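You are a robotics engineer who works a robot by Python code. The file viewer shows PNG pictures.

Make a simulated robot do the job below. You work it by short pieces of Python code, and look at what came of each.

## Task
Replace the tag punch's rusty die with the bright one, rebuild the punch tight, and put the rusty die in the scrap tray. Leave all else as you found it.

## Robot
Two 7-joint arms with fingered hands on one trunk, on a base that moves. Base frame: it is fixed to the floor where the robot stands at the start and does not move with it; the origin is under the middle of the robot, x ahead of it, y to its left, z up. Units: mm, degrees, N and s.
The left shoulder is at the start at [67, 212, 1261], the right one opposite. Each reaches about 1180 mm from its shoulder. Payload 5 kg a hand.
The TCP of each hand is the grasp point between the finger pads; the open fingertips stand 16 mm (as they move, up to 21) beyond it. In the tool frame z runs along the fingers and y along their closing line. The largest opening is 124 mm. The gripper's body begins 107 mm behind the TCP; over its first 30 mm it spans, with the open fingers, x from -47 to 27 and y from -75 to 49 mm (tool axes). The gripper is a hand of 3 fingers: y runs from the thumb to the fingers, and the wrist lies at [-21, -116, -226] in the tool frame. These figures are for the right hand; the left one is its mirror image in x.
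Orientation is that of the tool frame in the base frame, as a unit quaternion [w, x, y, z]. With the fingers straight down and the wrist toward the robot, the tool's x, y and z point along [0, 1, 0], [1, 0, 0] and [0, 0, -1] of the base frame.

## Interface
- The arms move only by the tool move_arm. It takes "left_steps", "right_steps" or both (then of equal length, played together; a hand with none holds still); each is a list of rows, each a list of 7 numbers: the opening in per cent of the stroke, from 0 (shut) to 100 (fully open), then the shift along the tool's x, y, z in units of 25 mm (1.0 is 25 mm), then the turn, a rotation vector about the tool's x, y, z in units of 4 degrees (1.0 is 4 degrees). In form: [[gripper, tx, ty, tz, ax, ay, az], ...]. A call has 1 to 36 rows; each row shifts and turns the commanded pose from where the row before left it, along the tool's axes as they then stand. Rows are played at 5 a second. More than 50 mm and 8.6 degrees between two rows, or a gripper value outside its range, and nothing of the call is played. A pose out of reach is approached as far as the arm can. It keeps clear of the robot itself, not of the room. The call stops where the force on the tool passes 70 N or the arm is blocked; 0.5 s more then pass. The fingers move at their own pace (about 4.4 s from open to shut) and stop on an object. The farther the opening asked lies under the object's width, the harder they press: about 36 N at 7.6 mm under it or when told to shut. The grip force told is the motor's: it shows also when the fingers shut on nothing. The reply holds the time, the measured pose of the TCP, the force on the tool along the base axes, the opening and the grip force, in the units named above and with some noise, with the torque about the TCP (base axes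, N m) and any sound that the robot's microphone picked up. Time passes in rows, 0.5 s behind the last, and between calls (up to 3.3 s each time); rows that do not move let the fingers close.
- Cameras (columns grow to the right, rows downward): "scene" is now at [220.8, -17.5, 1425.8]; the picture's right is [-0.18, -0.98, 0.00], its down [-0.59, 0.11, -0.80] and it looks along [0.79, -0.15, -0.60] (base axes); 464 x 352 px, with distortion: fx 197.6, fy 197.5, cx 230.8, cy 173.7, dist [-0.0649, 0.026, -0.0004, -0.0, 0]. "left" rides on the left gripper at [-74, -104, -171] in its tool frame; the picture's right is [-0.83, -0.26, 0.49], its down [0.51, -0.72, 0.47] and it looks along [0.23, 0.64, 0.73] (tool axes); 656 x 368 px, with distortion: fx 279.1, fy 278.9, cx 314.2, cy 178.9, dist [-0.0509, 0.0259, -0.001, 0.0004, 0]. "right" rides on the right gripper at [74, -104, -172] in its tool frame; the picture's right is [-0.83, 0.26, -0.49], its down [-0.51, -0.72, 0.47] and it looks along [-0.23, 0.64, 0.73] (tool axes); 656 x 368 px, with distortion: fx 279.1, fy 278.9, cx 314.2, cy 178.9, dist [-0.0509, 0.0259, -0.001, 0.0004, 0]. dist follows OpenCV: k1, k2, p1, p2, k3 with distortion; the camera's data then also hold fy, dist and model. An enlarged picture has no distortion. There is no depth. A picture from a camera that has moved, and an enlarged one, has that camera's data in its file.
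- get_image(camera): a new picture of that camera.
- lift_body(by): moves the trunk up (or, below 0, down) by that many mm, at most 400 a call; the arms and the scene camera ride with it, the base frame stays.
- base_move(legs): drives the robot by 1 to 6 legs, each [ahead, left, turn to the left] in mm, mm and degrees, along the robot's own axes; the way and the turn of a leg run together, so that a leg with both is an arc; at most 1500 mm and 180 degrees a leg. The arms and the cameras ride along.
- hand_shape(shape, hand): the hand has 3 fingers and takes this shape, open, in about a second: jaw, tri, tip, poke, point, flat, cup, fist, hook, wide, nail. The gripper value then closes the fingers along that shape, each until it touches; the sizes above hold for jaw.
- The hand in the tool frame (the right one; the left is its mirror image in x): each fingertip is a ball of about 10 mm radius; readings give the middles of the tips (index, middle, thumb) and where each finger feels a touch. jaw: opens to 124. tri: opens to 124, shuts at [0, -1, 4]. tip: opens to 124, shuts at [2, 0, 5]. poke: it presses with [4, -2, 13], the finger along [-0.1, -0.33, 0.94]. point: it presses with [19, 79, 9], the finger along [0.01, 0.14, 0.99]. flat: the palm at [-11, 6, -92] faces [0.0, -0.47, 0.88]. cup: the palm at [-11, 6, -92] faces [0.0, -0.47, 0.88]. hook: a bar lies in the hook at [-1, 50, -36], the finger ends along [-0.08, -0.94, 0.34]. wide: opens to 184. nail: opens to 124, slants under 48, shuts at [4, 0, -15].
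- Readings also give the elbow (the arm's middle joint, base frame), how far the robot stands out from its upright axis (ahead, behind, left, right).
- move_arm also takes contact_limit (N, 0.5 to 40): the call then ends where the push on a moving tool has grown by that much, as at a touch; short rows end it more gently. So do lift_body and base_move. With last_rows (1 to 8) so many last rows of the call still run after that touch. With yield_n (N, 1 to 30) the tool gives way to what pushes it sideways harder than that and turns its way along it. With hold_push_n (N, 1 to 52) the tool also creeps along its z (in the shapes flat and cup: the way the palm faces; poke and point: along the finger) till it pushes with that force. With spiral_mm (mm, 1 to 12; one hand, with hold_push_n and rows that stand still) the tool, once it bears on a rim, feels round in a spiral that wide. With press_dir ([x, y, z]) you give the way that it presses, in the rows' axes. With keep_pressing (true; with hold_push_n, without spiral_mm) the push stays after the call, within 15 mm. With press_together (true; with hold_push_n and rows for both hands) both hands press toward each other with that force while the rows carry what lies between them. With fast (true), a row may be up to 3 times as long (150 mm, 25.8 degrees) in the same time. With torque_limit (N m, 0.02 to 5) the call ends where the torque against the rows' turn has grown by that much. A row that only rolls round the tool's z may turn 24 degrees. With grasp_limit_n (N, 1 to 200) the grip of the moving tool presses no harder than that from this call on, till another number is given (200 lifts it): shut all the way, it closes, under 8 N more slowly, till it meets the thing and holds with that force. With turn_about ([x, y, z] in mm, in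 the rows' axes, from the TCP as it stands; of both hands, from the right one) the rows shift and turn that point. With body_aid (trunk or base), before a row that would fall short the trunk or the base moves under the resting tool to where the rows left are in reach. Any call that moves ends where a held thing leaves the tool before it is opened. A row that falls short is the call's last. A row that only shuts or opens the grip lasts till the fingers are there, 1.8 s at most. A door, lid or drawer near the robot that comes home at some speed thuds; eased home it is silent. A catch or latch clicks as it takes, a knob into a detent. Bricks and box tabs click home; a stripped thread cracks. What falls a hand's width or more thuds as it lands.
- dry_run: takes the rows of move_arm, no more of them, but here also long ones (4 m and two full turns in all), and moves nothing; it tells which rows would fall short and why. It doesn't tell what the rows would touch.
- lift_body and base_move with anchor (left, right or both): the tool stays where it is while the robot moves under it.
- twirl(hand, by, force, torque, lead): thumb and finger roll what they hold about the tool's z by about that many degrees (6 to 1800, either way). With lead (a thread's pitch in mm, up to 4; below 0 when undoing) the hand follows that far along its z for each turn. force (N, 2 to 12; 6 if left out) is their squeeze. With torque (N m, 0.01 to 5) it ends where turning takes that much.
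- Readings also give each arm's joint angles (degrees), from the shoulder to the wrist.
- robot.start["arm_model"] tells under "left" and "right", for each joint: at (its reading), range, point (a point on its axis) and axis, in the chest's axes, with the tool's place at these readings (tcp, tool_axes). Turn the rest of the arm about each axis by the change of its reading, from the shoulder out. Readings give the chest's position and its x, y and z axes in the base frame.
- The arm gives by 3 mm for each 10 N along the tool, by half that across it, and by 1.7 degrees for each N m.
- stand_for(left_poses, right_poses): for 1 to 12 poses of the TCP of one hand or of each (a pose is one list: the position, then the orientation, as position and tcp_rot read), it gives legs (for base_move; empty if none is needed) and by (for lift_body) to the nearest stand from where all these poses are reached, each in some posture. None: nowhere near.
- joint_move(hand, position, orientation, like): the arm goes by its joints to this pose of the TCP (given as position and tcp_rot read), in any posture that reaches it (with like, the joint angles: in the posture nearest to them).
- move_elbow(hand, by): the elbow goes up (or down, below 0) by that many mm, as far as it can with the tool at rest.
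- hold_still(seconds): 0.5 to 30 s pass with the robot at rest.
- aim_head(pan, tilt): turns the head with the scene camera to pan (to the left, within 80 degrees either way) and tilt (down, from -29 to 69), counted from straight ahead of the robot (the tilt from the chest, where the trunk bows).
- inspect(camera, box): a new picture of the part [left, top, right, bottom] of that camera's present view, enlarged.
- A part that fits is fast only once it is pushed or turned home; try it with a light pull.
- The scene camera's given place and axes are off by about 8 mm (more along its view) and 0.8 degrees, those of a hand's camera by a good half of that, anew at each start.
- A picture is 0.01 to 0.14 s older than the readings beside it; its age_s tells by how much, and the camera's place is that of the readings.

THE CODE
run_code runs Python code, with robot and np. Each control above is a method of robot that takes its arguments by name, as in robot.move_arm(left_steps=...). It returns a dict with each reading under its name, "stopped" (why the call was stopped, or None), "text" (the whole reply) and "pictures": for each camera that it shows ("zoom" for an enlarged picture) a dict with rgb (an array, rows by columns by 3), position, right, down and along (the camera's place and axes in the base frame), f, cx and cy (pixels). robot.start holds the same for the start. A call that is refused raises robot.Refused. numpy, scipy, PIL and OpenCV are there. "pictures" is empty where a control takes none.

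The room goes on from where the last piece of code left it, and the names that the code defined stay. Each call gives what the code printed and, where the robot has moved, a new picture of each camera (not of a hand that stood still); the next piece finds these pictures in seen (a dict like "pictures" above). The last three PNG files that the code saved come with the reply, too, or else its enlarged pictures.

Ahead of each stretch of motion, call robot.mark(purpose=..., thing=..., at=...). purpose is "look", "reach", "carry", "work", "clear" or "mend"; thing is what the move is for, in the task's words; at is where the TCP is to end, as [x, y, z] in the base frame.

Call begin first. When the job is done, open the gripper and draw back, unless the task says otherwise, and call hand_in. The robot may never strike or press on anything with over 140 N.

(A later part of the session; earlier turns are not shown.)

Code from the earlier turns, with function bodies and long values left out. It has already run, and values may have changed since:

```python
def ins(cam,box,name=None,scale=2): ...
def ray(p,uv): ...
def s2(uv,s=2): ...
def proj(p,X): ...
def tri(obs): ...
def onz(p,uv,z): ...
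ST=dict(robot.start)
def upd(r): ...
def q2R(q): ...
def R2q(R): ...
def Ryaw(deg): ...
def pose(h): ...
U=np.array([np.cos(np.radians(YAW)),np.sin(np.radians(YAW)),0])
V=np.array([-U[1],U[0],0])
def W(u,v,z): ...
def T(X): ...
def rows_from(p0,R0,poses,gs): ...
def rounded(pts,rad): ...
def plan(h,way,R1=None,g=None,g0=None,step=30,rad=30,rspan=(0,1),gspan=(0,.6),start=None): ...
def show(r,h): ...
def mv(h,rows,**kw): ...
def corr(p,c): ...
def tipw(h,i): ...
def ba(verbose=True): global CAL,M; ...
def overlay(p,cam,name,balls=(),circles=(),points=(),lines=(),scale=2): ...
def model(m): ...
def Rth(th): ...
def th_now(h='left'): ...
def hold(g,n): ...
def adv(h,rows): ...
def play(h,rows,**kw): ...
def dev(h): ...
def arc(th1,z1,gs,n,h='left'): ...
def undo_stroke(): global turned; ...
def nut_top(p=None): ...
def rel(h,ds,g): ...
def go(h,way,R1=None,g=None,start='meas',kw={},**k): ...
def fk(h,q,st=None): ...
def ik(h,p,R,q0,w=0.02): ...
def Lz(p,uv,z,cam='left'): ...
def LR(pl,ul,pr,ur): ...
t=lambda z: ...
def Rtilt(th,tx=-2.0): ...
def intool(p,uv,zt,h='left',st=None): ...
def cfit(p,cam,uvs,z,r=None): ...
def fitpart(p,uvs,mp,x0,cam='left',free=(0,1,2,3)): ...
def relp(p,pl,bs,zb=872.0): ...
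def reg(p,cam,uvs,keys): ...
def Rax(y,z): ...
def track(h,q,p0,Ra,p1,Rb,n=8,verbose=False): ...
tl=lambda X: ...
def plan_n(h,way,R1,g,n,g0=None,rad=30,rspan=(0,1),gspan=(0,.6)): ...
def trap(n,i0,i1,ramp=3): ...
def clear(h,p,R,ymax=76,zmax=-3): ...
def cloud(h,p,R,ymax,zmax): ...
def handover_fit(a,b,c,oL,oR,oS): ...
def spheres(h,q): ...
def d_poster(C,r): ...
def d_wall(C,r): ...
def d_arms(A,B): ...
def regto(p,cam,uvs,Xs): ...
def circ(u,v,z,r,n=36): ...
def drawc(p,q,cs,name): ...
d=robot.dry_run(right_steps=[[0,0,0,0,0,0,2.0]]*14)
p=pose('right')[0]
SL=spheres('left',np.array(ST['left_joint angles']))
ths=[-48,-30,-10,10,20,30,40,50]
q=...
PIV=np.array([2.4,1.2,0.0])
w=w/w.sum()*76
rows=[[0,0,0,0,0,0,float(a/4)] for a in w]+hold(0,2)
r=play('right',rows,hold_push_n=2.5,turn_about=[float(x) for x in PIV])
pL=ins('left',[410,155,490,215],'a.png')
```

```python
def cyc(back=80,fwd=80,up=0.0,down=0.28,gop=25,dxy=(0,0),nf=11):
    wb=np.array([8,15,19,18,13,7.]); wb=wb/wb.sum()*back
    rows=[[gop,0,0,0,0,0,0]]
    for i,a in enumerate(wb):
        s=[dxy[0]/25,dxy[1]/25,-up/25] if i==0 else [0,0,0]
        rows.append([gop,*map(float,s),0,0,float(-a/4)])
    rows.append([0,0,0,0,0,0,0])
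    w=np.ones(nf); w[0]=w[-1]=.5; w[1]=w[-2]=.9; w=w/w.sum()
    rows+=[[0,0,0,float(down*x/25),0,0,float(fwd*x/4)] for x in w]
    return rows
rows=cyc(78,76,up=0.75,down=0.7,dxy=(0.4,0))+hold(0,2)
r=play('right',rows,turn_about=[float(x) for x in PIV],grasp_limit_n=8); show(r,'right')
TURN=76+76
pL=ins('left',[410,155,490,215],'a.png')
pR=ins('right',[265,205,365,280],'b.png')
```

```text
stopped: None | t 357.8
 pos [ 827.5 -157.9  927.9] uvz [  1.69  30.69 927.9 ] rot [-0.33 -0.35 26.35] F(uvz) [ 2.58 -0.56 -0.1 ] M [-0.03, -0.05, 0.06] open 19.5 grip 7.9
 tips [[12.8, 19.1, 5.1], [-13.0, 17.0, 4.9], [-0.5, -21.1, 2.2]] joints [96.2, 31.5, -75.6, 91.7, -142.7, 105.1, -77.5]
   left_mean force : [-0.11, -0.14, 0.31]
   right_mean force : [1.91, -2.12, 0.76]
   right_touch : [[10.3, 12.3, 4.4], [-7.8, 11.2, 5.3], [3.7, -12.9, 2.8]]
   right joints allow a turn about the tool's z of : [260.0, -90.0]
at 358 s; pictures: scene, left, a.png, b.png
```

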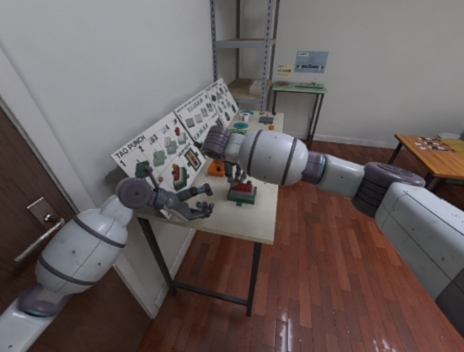

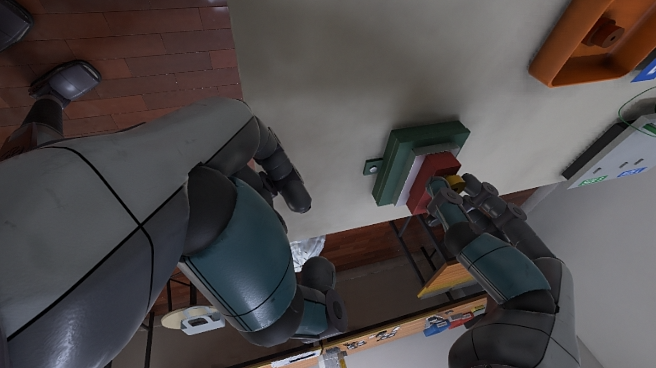

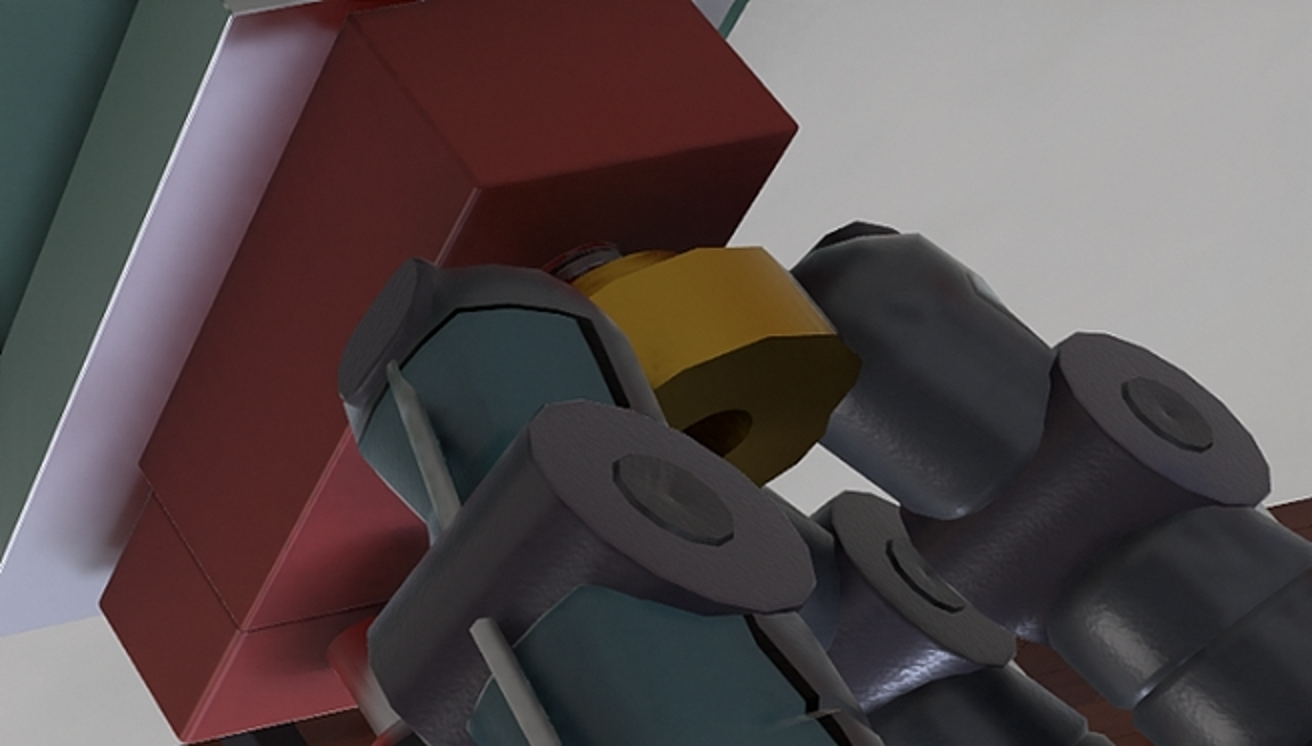

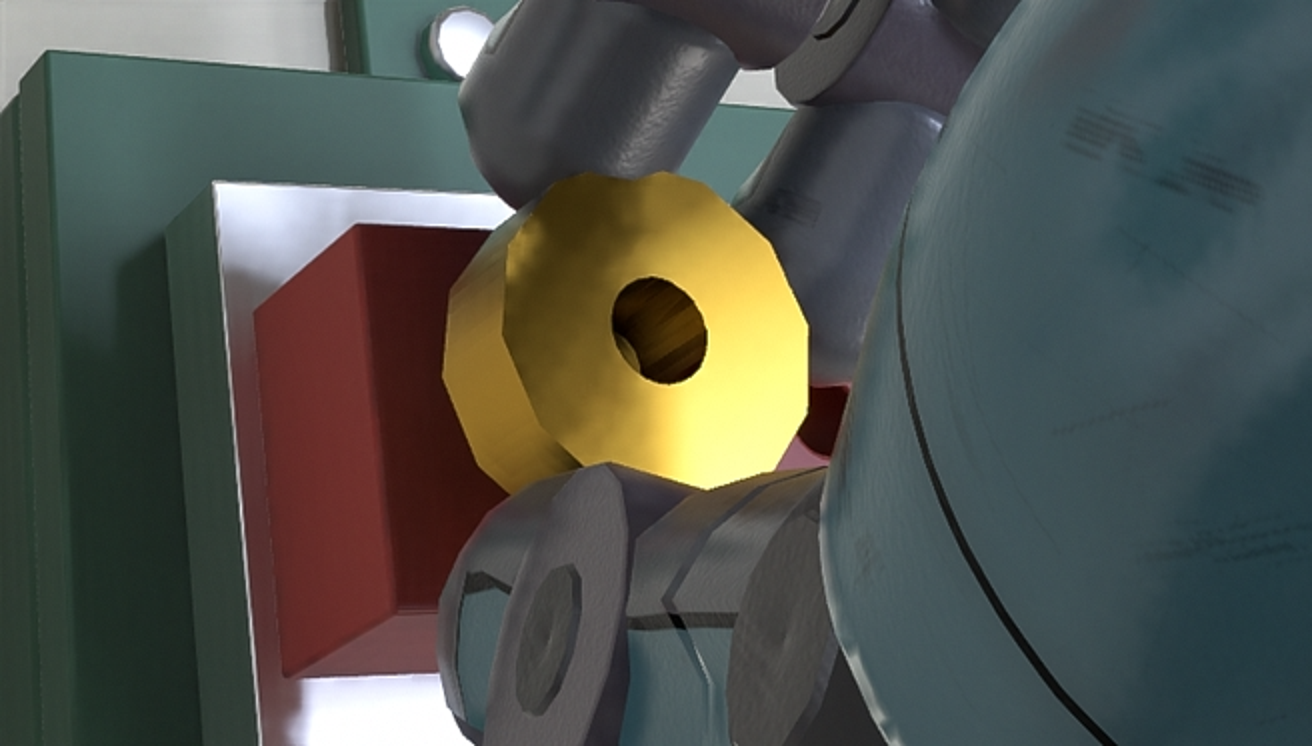

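```python
import cv2
def hub_edge(p):
    a=p['rgb'].astype(float); g=a[...,1]-a[...,2]   # gold: green well over blue
    out=[]
    for c in range(308,328):
        col=g[95:150,c]; i=np.argmax(col>14); out.append(95+i-1+(14-col[i-1])/(col[i]-col[i-1]))
    red=a[...,1]; ref=[]
    for c in range(372,392):
        col=red[68:125,c]; i=np.argmax(col>70); ref.append(68+i-1+(70-col[i-1])/(col[i]-col[i-1]))
    return round(np.mean(out),2),round(np.mean(ref),2)
print(hub_edge(pL))
def stroke(back,fwd,up=0.07,down=None,lim=0.16,grip=8,dxy=(0,0)):
    global TURN
    down=fwd/360*1.25 if down is None else down
    r=play('right',cyc(back,fwd,up=up,down=down,nf=12,dxy=dxy),turn_about=[float(x) for x in PIV],grasp_limit_n=grip,torque_limit=lim)
    TURN+=fwd; F=np.array(r['right_force']); p=ins('left',[410,155,490,215],'a.png')
    print(TURN,'t',r['clock'],'uvz',T(pose('right')[0]),'th',round(th_now('right'),1),'F',np.round([F@U,F@V,F[2]],1),'M',r['right_ft_torque'],'open',r['right_opening'],'edge',hub_edge(p),r['stopped'],[ (k,r[k]) for k in r if 'sound' in k])
    return r
for b in (78,84,84):
    r=stroke(b,84)
    if r['stopped']: break
pR=ins('right',[265,205,365,280],'b.png'); print(ST['right_joint angles'],ST['right_touch'])
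```

```text
(np.float64(125.97), np.float64(91.67))
236 t 364.3 uvz [  1.43  31.23 927.6 ] th 32.4 F [ 2.5  1.8 -0.5] M [-0.03, -0.02, 0.0] open 19.0 edge (np.float64(125.26), np.float64(93.05)) None []
320 t 370.6 uvz [  1.47  30.92 928.2 ] th 32.4 F [ 4.1  1.2 -0.1] M [0.05, -0.01, 0.04] open 16.4 edge (np.float64(124.9), np.float64(91.53)) None []
404 t 377.1 uvz [  1.15  30.66 928.4 ] th 32.7 F [ 2.7 -2.3 -0.9] M [-0.02, 0.01, 0.04] open 17.2 edge (np.float64(122.08), np.float64(90.56)) None []
[103.9, 31.2, -86.4, 90.0, -133.7, 103.5, -67.0] [[10.0, 14.0, 4.5], [-6.7, 10.4, 4.7], [2.2, -11.8, 2.6]]
at 377 s; pictures: scene, right, a.png, b.png
```

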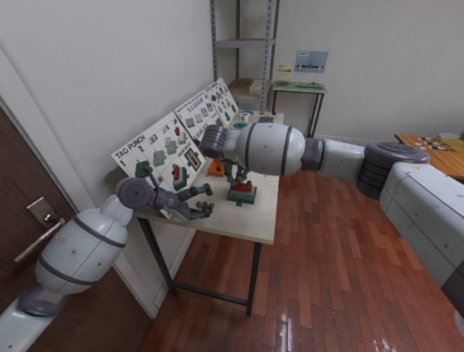

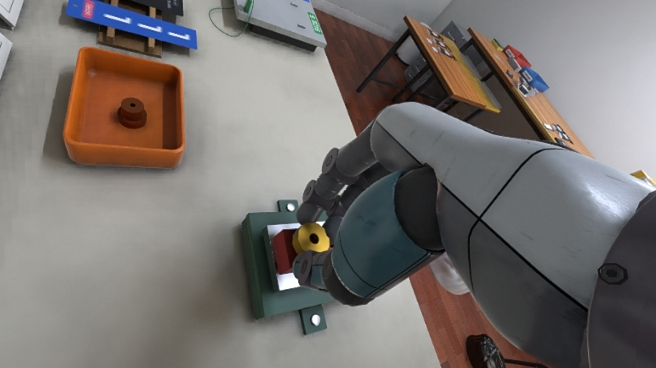

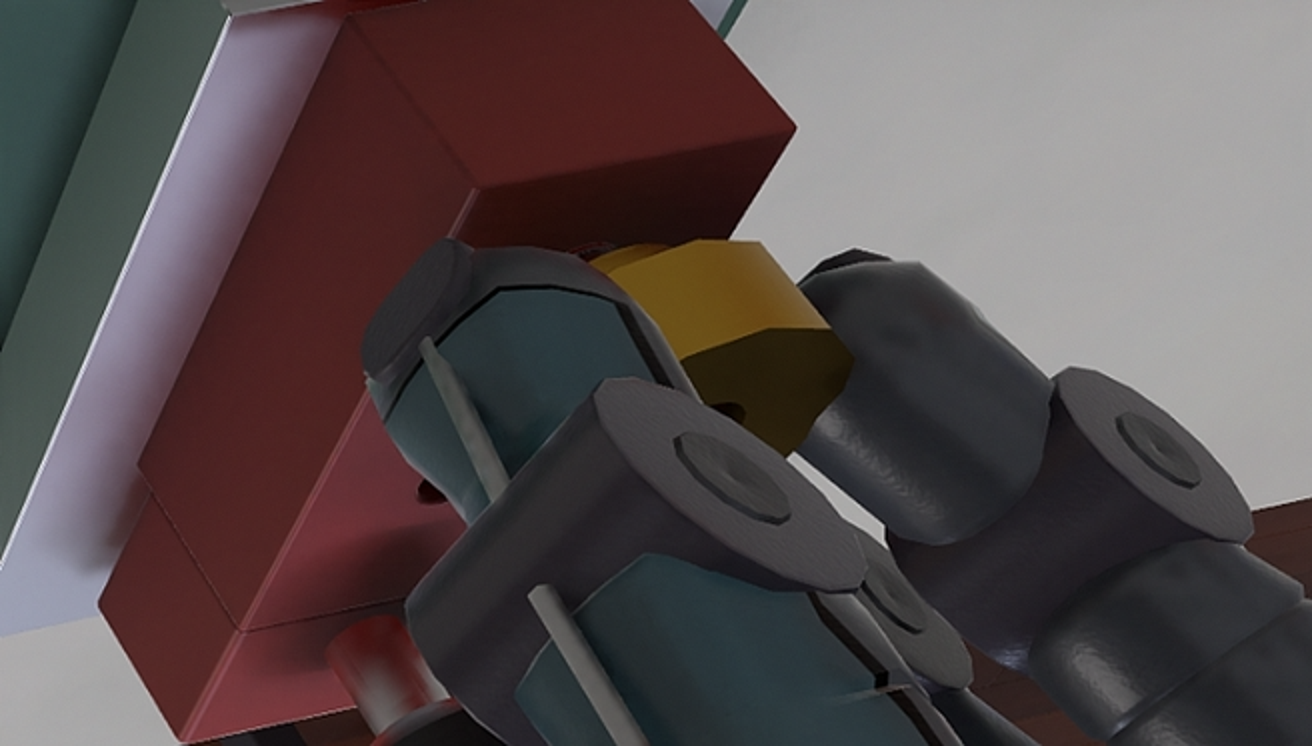

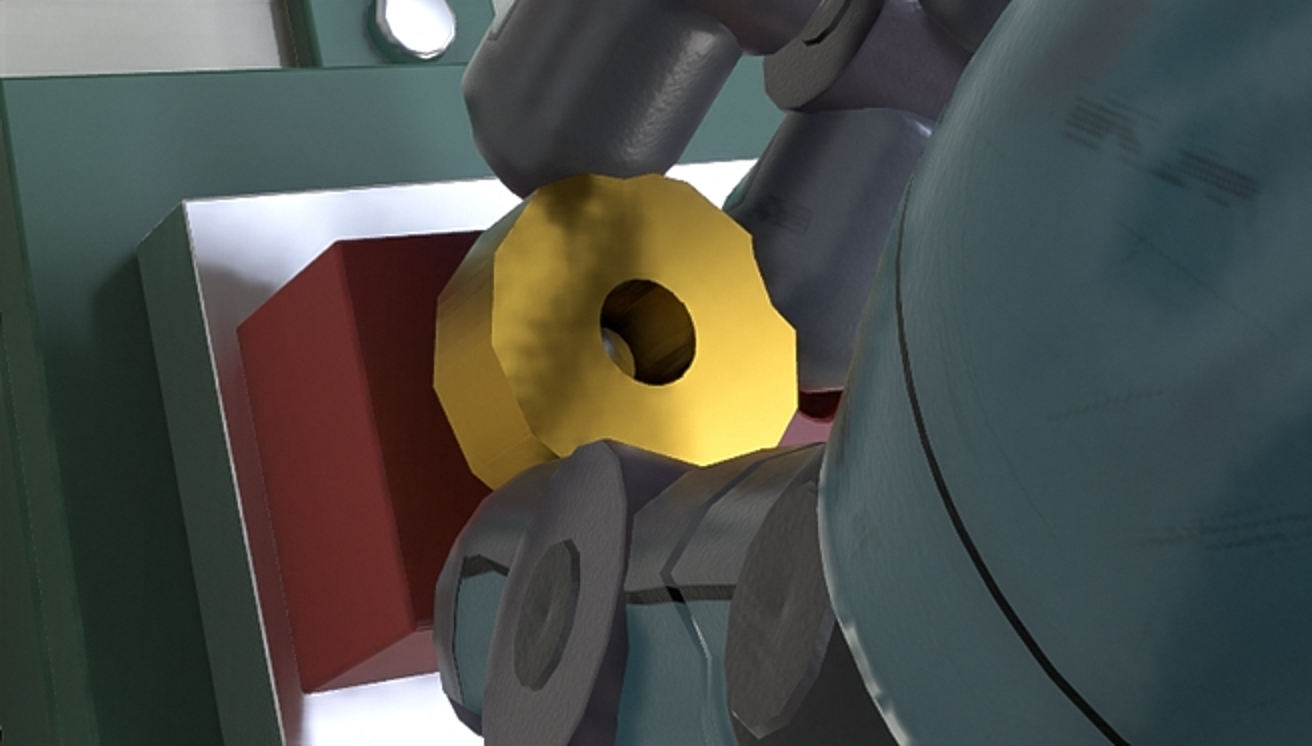

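```python
def stroke2(back=84,fwd=84,**k):
    t=T(pose('right')[0]); zt=max(929.4-TURN/360*1.25,924.3)
    d=0.6*((1.9-t[0])*U+(31.1-t[1])*V); dt=pose('right')[1].inv().apply(d)
    return stroke(back,fwd,up=float(np.clip(0.7*(zt-t[2]),-1,1)),dxy=tuple(np.clip(dt[:2],-.8,.8)),**k)
for i in range(6):
    r=stroke2(back=th_now('right')+52)
    if r['stopped']: break
pR=ins('right',[265,205,365,280],'b.png'); print(ST['right_joint angles'],ST['right_touch'])
pS=ins('scene',[220,164,268,204],'c.png')
```

```text
488 t 383.8 uvz [  1.36  31.64 927.2 ] th 31.6 F [ 2.8 -1.   0.5] M [-0.02, -0.01, 0.04] open 18.9 edge (np.float64(119.75), np.float64(89.75)) None []
572 t 390.1 uvz [  1.8   31.63 926.8 ] th 32.0 F [ 0.3 -3.2  0. ] M [-0.05, 0.0, -0.01] open 17.7 edge (np.float64(119.48), np.float64(90.21)) None []
656 t 396.4 uvz [  3.03  30.65 928.8 ] th 32.0 F [0.8 1.5 0.2] M [0.0, -0.03, 0.03] open 16.8 edge (np.float64(117.33), np.float64(89.36)) None []
740 t 402.9 uvz [  0.57  30.72 927.5 ] th 31.9 F [ 0.2 -0.6 -0.1] M [0.01, 0.03, 0.02] open 18.2 edge (np.float64(118.43), np.float64(92.73)) None []
824 t 409.6 uvz [  3.01  31.41 926.6 ] th 32.2 F [ 2.8 -0.9 -0.4] M [-0.02, -0.05, -0.01] open 18.0 edge (np.float64(118.59), np.float64(91.96)) None []
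908 t 416.1 uvz [  1.36  31.64 925.4 ] th 32.2 F [-0.2 -1.5 -0.4] M [-0.02, 0.04, 0.0] open 20.9 edge (np.float64(115.39), np.float64(89.19)) None []
[106.2, 31.1, -89.6, 89.7, -131.5, 101.9, -66.3] [[10.5, 11.8, 3.3], [-7.9, 9.3, 3.7], [0.9, -13.7, 2.2]]
at 416 s; pictures: scene, right, left, a.png, b.png, c.png
```

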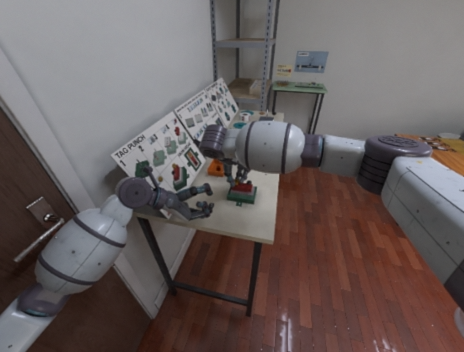

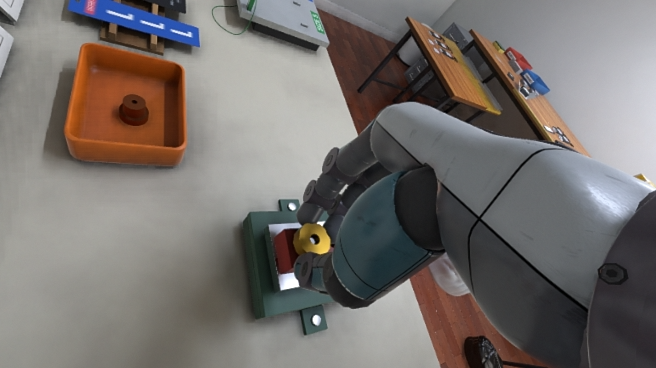

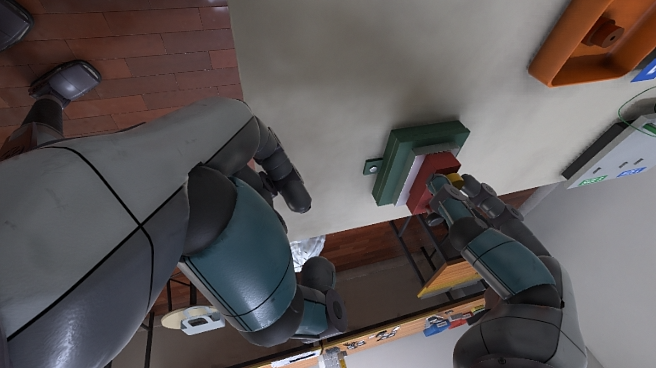

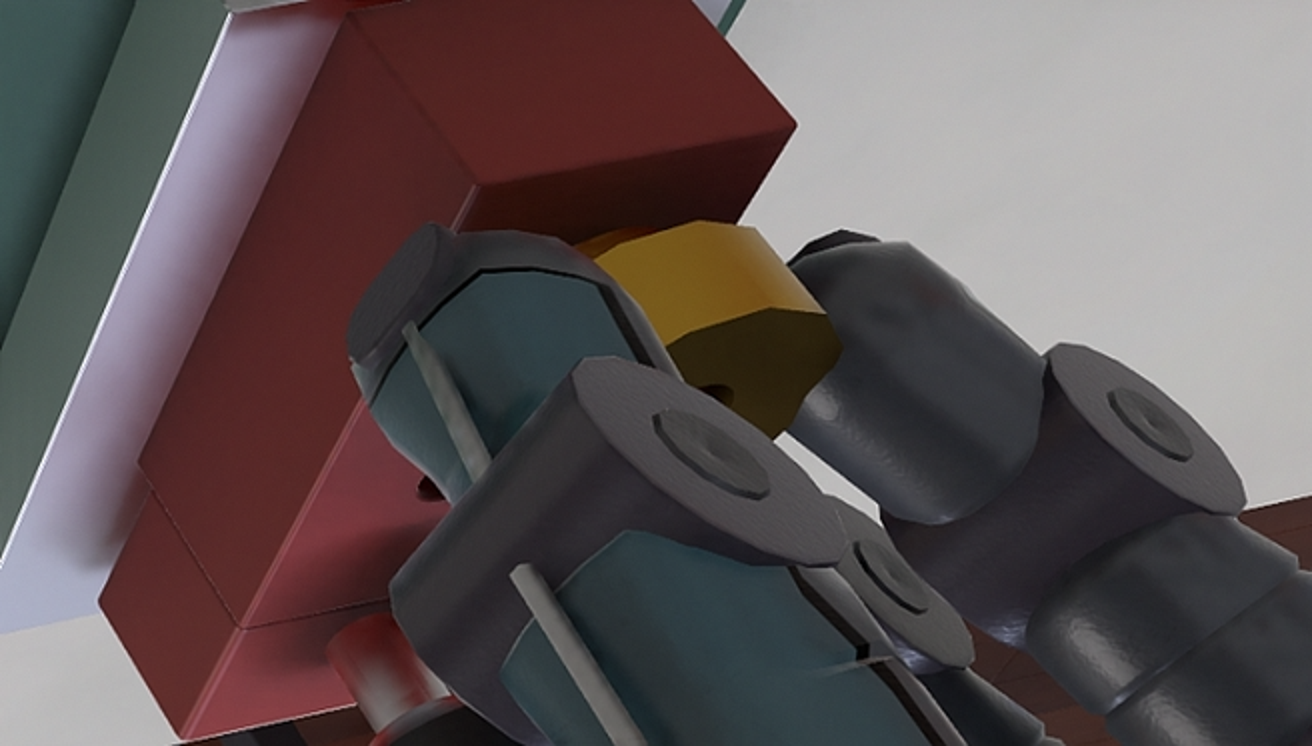

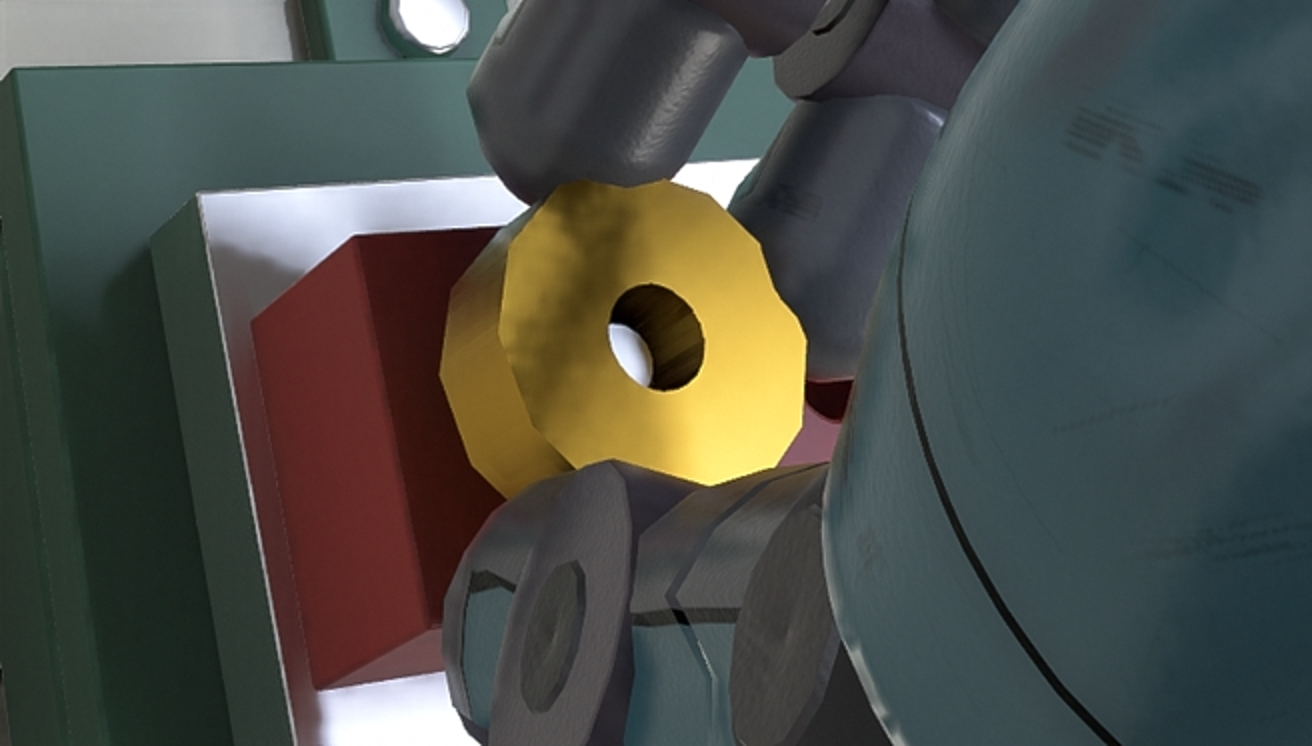

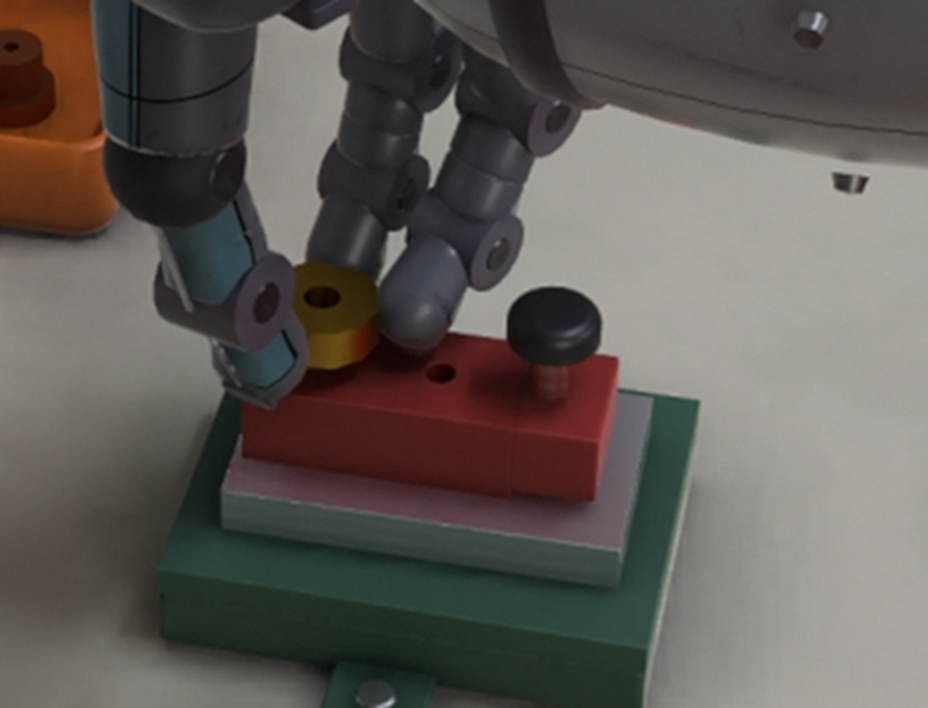

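```python
def stroke2(back=84,fwd=84,**k):
    t=T(pose('right')[0]); zt=max(929.4-TURN/360*1.25,924.9)
    d=0.3*((1.9-t[0])*U+(31.0-t[1])*V); dt=pose('right')[1].inv().apply(d)
    return stroke(back,fwd,up=float(np.clip(0.1+0.35*(zt-t[2]),-.5,.8)),dxy=tuple(np.clip(dt[:2],-.5,.5)),**k)
for i in range(6):
    r=stroke2(back=th_now('right')+52)
    if r['stopped']: break
pR=ins('right',[265,205,365,280],'b.png'); print(ST['right_joint angles'],ST['right_touch'])
pS=ins('scene',[220,164,268,204],'c.png')
```

```text
992 t 422.5 uvz [  0.9   31.43 926.4 ] th 31.8 F [0.3 1.1 0.5] M [0.01, -0.03, 0.03] open 19.3 edge (np.float64(115.81), np.float64(90.9)) None []
1076 t 428.6 uvz [  1.13  31.64 926.1 ] th 32.0 F [0.8 2.3 0.5] M [0.05, -0.05, -0.01] open 16.9 edge (np.float64(115.52), np.float64(91.46)) None []
1160 t 435.4 uvz [  0.61  30.63 925.4 ] th 32.0 F [1.3 2.  0.1] M [0.01, 0.01, 0.02] open 17.1 edge (np.float64(117.06), np.float64(90.94)) None []
1244 t 442.1 uvz [  0.73  30.13 926.  ] th 31.9 F [ 0.7 -2.2 -0.4] M [-0.03, -0.02, -0.02] open 18.1 edge (np.float64(112.56), np.float64(89.34)) None []
1328 t 448.9 uvz [  1.59  30.2  927.3 ] th 32.2 F [-1.6 -4.8  0.5] M [0.02, 0.04, 0.01] open 16.9 edge (np.float64(107.53), np.float64(88.79)) None []
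1412 t 456.3 uvz [  2.6   31.34 924.9 ] th 32.1 F [-2.1 -4.  -0.4] M [-0.05, -0.01, 0.02] open 17.3 edge (np.float64(108.08), np.float64(90.12)) None []
[107.7, 31.2, -92.0, 89.8, -130.1, 100.6, -65.1] [[7.6, 11.7, 4.9], [-6.5, 9.7, 4.6], [-0.4, -13.5, 3.2]]
at 456 s; pictures: scene, right, a.png, b.png, c.png
```

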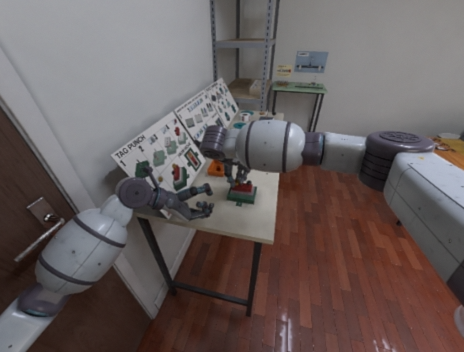

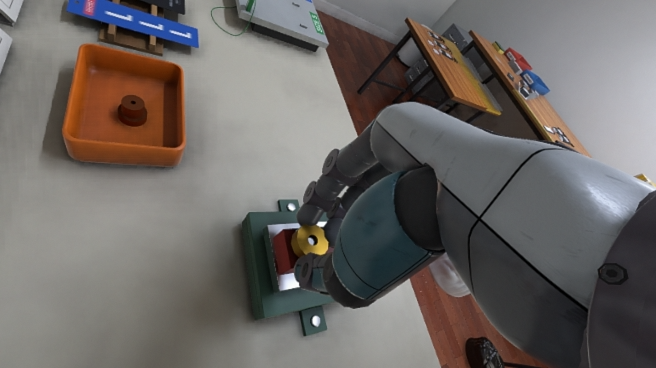

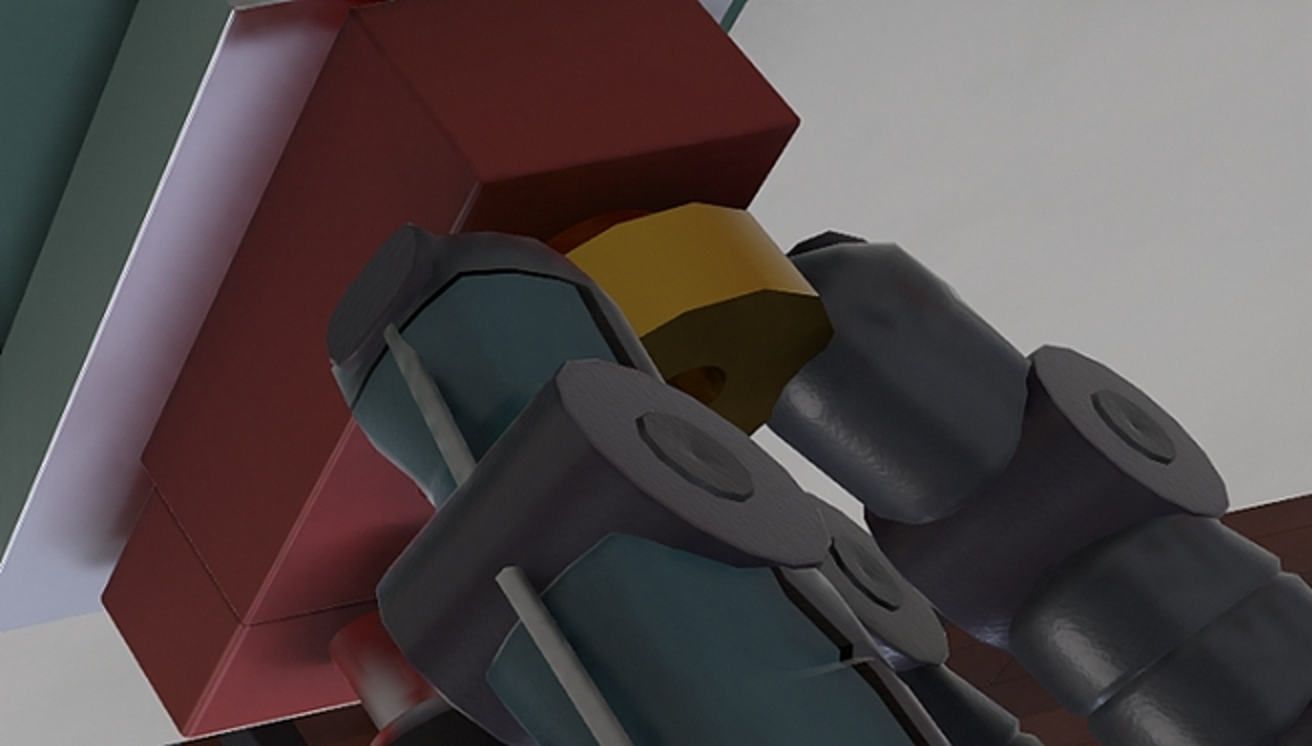

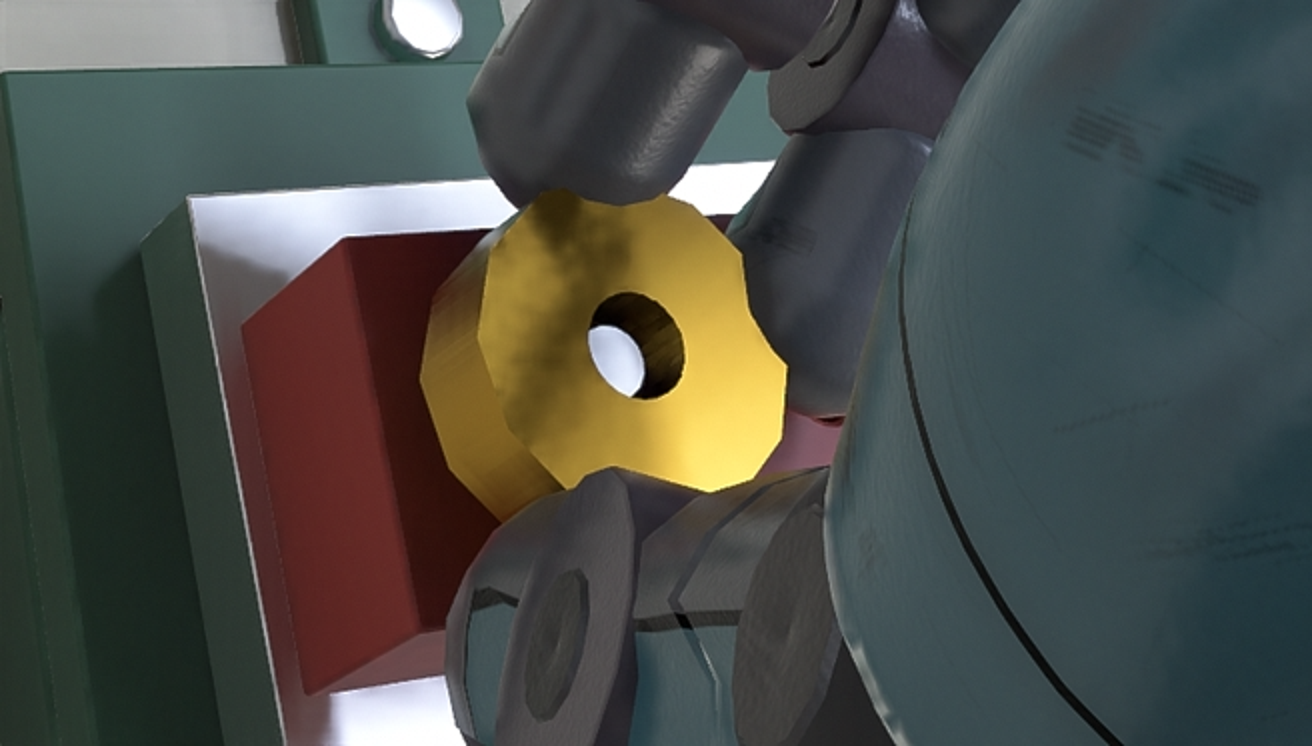

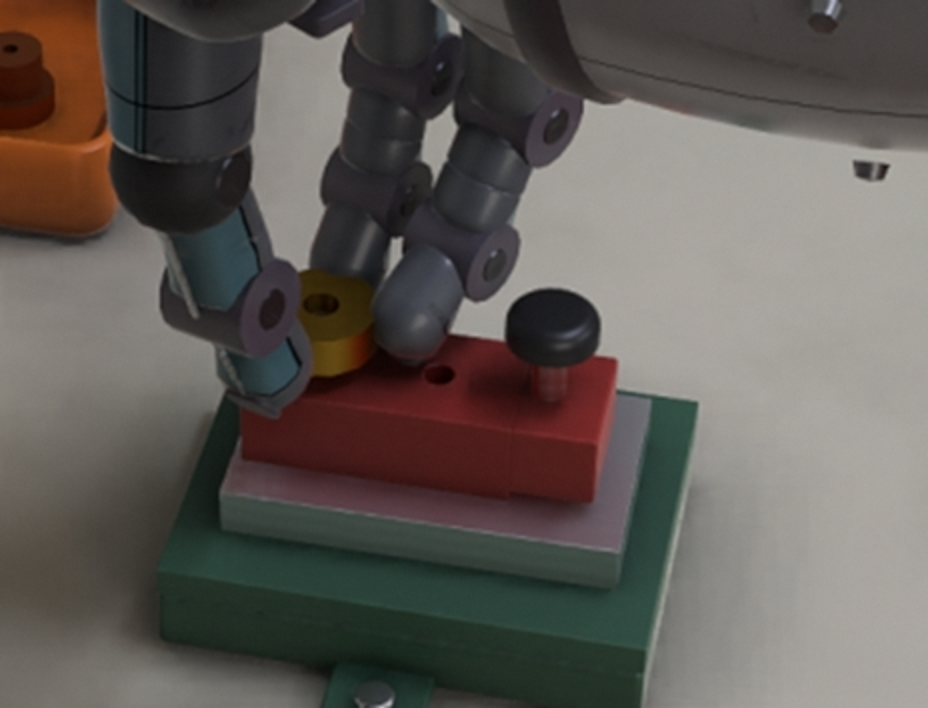

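```python
dt=pose('right')[1].inv().apply(-0.2*U-0.5*V)
r=stroke(84,84,up=-0.8,grip=14,dxy=tuple(dt[:2]),lim=0.16)
pR=ins('right',[265,205,365,280],'b.png'); print(ST['right_joint angles'],ST['right_touch'])
pS=ins('scene',[220,164,268,204],'c.png')
```

```text
1496 t 463.7 uvz [  2.75  31.73 924.4 ] th 32.3 F [-1.2 -1.7  0.2] M [-0.05, 0.01, 0.04] open 16.5 edge (np.float64(109.69), np.float64(91.06)) None []
[107.5, 31.3, -91.9, 89.8, -130.0, 100.4, -65.2] [[7.8, 12.5, 5.4], [-6.9, 8.9, 5.3], [-1.2, -12.6, 2.8]]
at 464 s; pictures: scene, left, a.png, b.png, c.png
```

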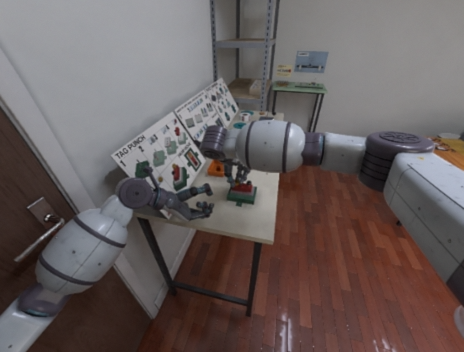

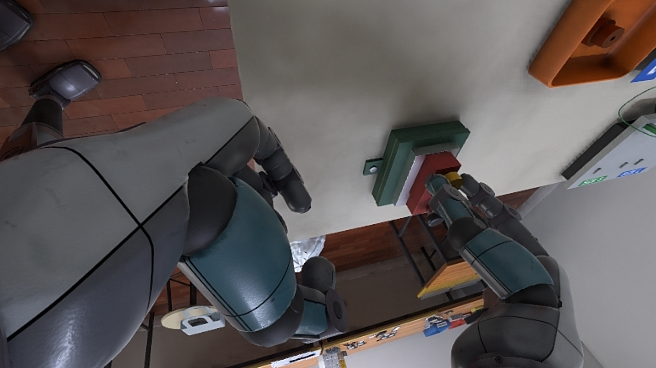

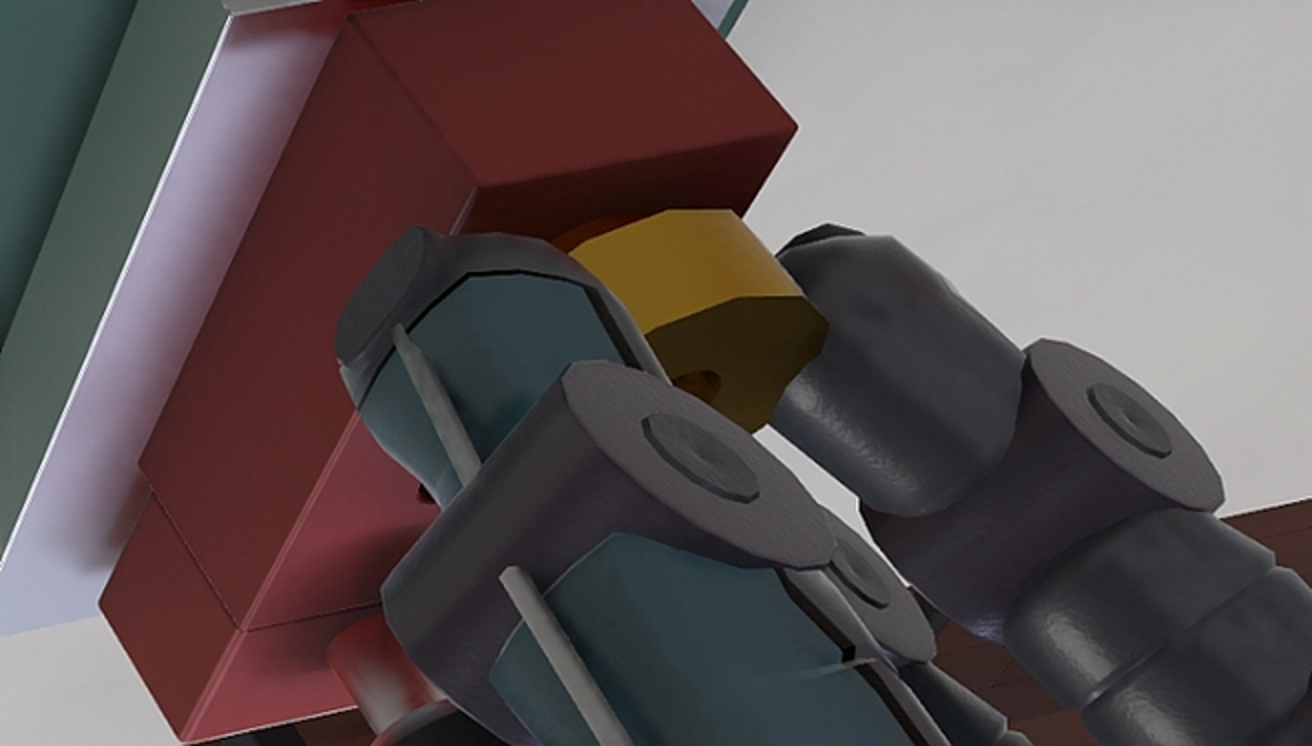

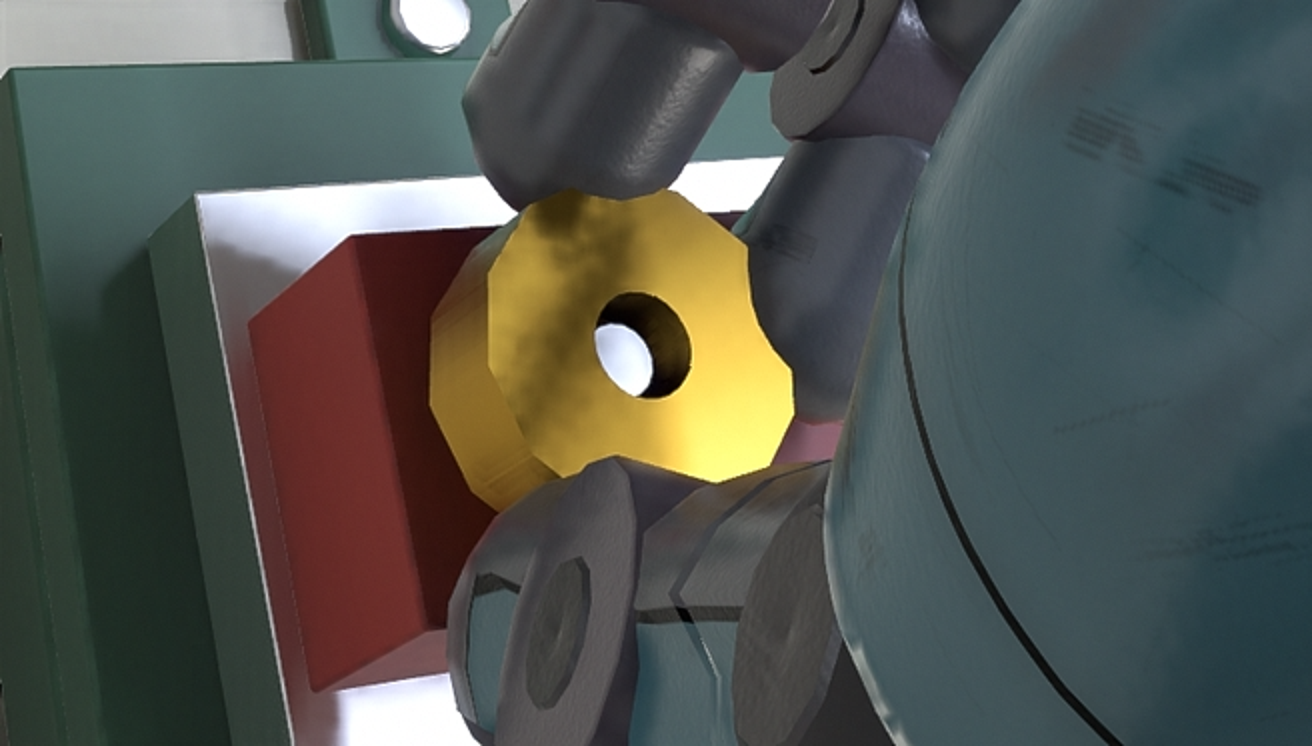

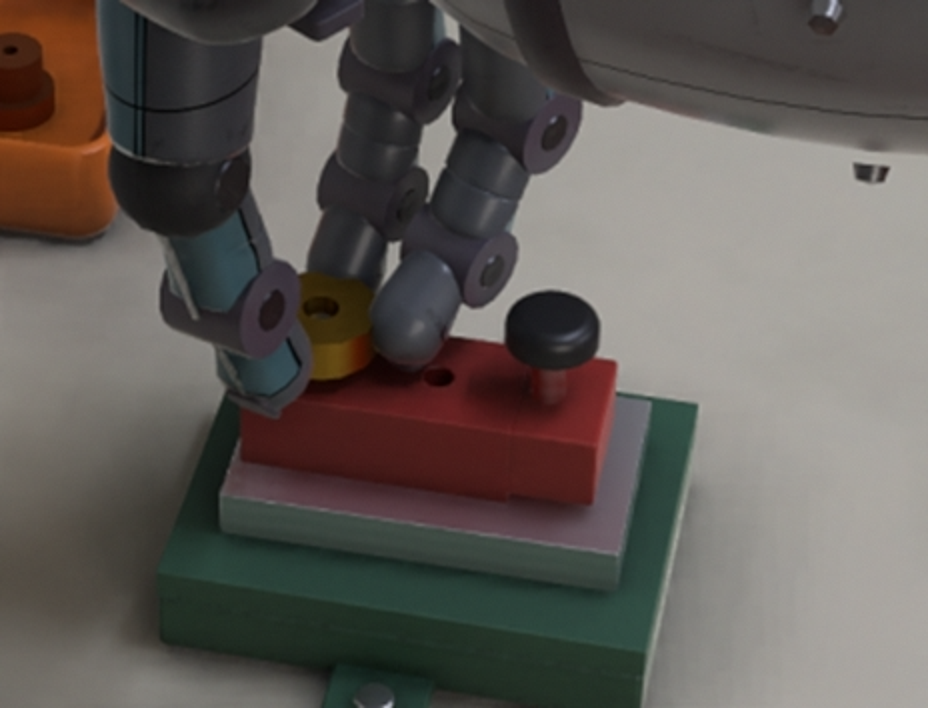

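```python
def stroke3(back,fwd,nf,lim,grip,up=0.0,down=0.0):
    global TURN
    th0=th_now('right')-back
    r=play('right',cyc(back,fwd,up=up,down=down,nf=nf),turn_about=[float(x) for x in PIV],grasp_limit_n=grip,torque_limit=lim)
    TURN+=th_now('right')-th0; show(r,'right'); print('TURN',TURN); return r
r=stroke3(84,84,20,0.2,16,down=0.1)
pL=ins('left',[410,155,490,215],'a.png')
pR=ins('right',[265,205,365,280],'b.png')
pS=ins('scene',[220,164,268,204],'c.png')
```

```text
stopped: None | t 471.7
 pos [ 827.  -157.1  923.8] uvz [  0.9  31.2 923.8] rot [-0.1  -0.06 32.01] F(uvz) [-2.1 -3.3  0.4] M [-0.03, 0.0, 0.16] open 13.6 grip 16.1
 tips [[12.2, 18.9, 5.4], [-12.5, 15.3, 5.1], [-2.1, -18.8, 4.2]] joints [107.6, 31.3, -92.2, 90.0, -130.1, 100.3, -65.1]
   right_touch : [[9.8, 11.7, 4.5], [-7.8, 8.6, 5.3], [0.8, -12.3, 4.2]]
   right joints allow a turn about the tool's z of : [250.0, -90.0]
TURN 1579.7478425792385
at 472 s; pictures: scene, right, a.png, b.png, c.png
```

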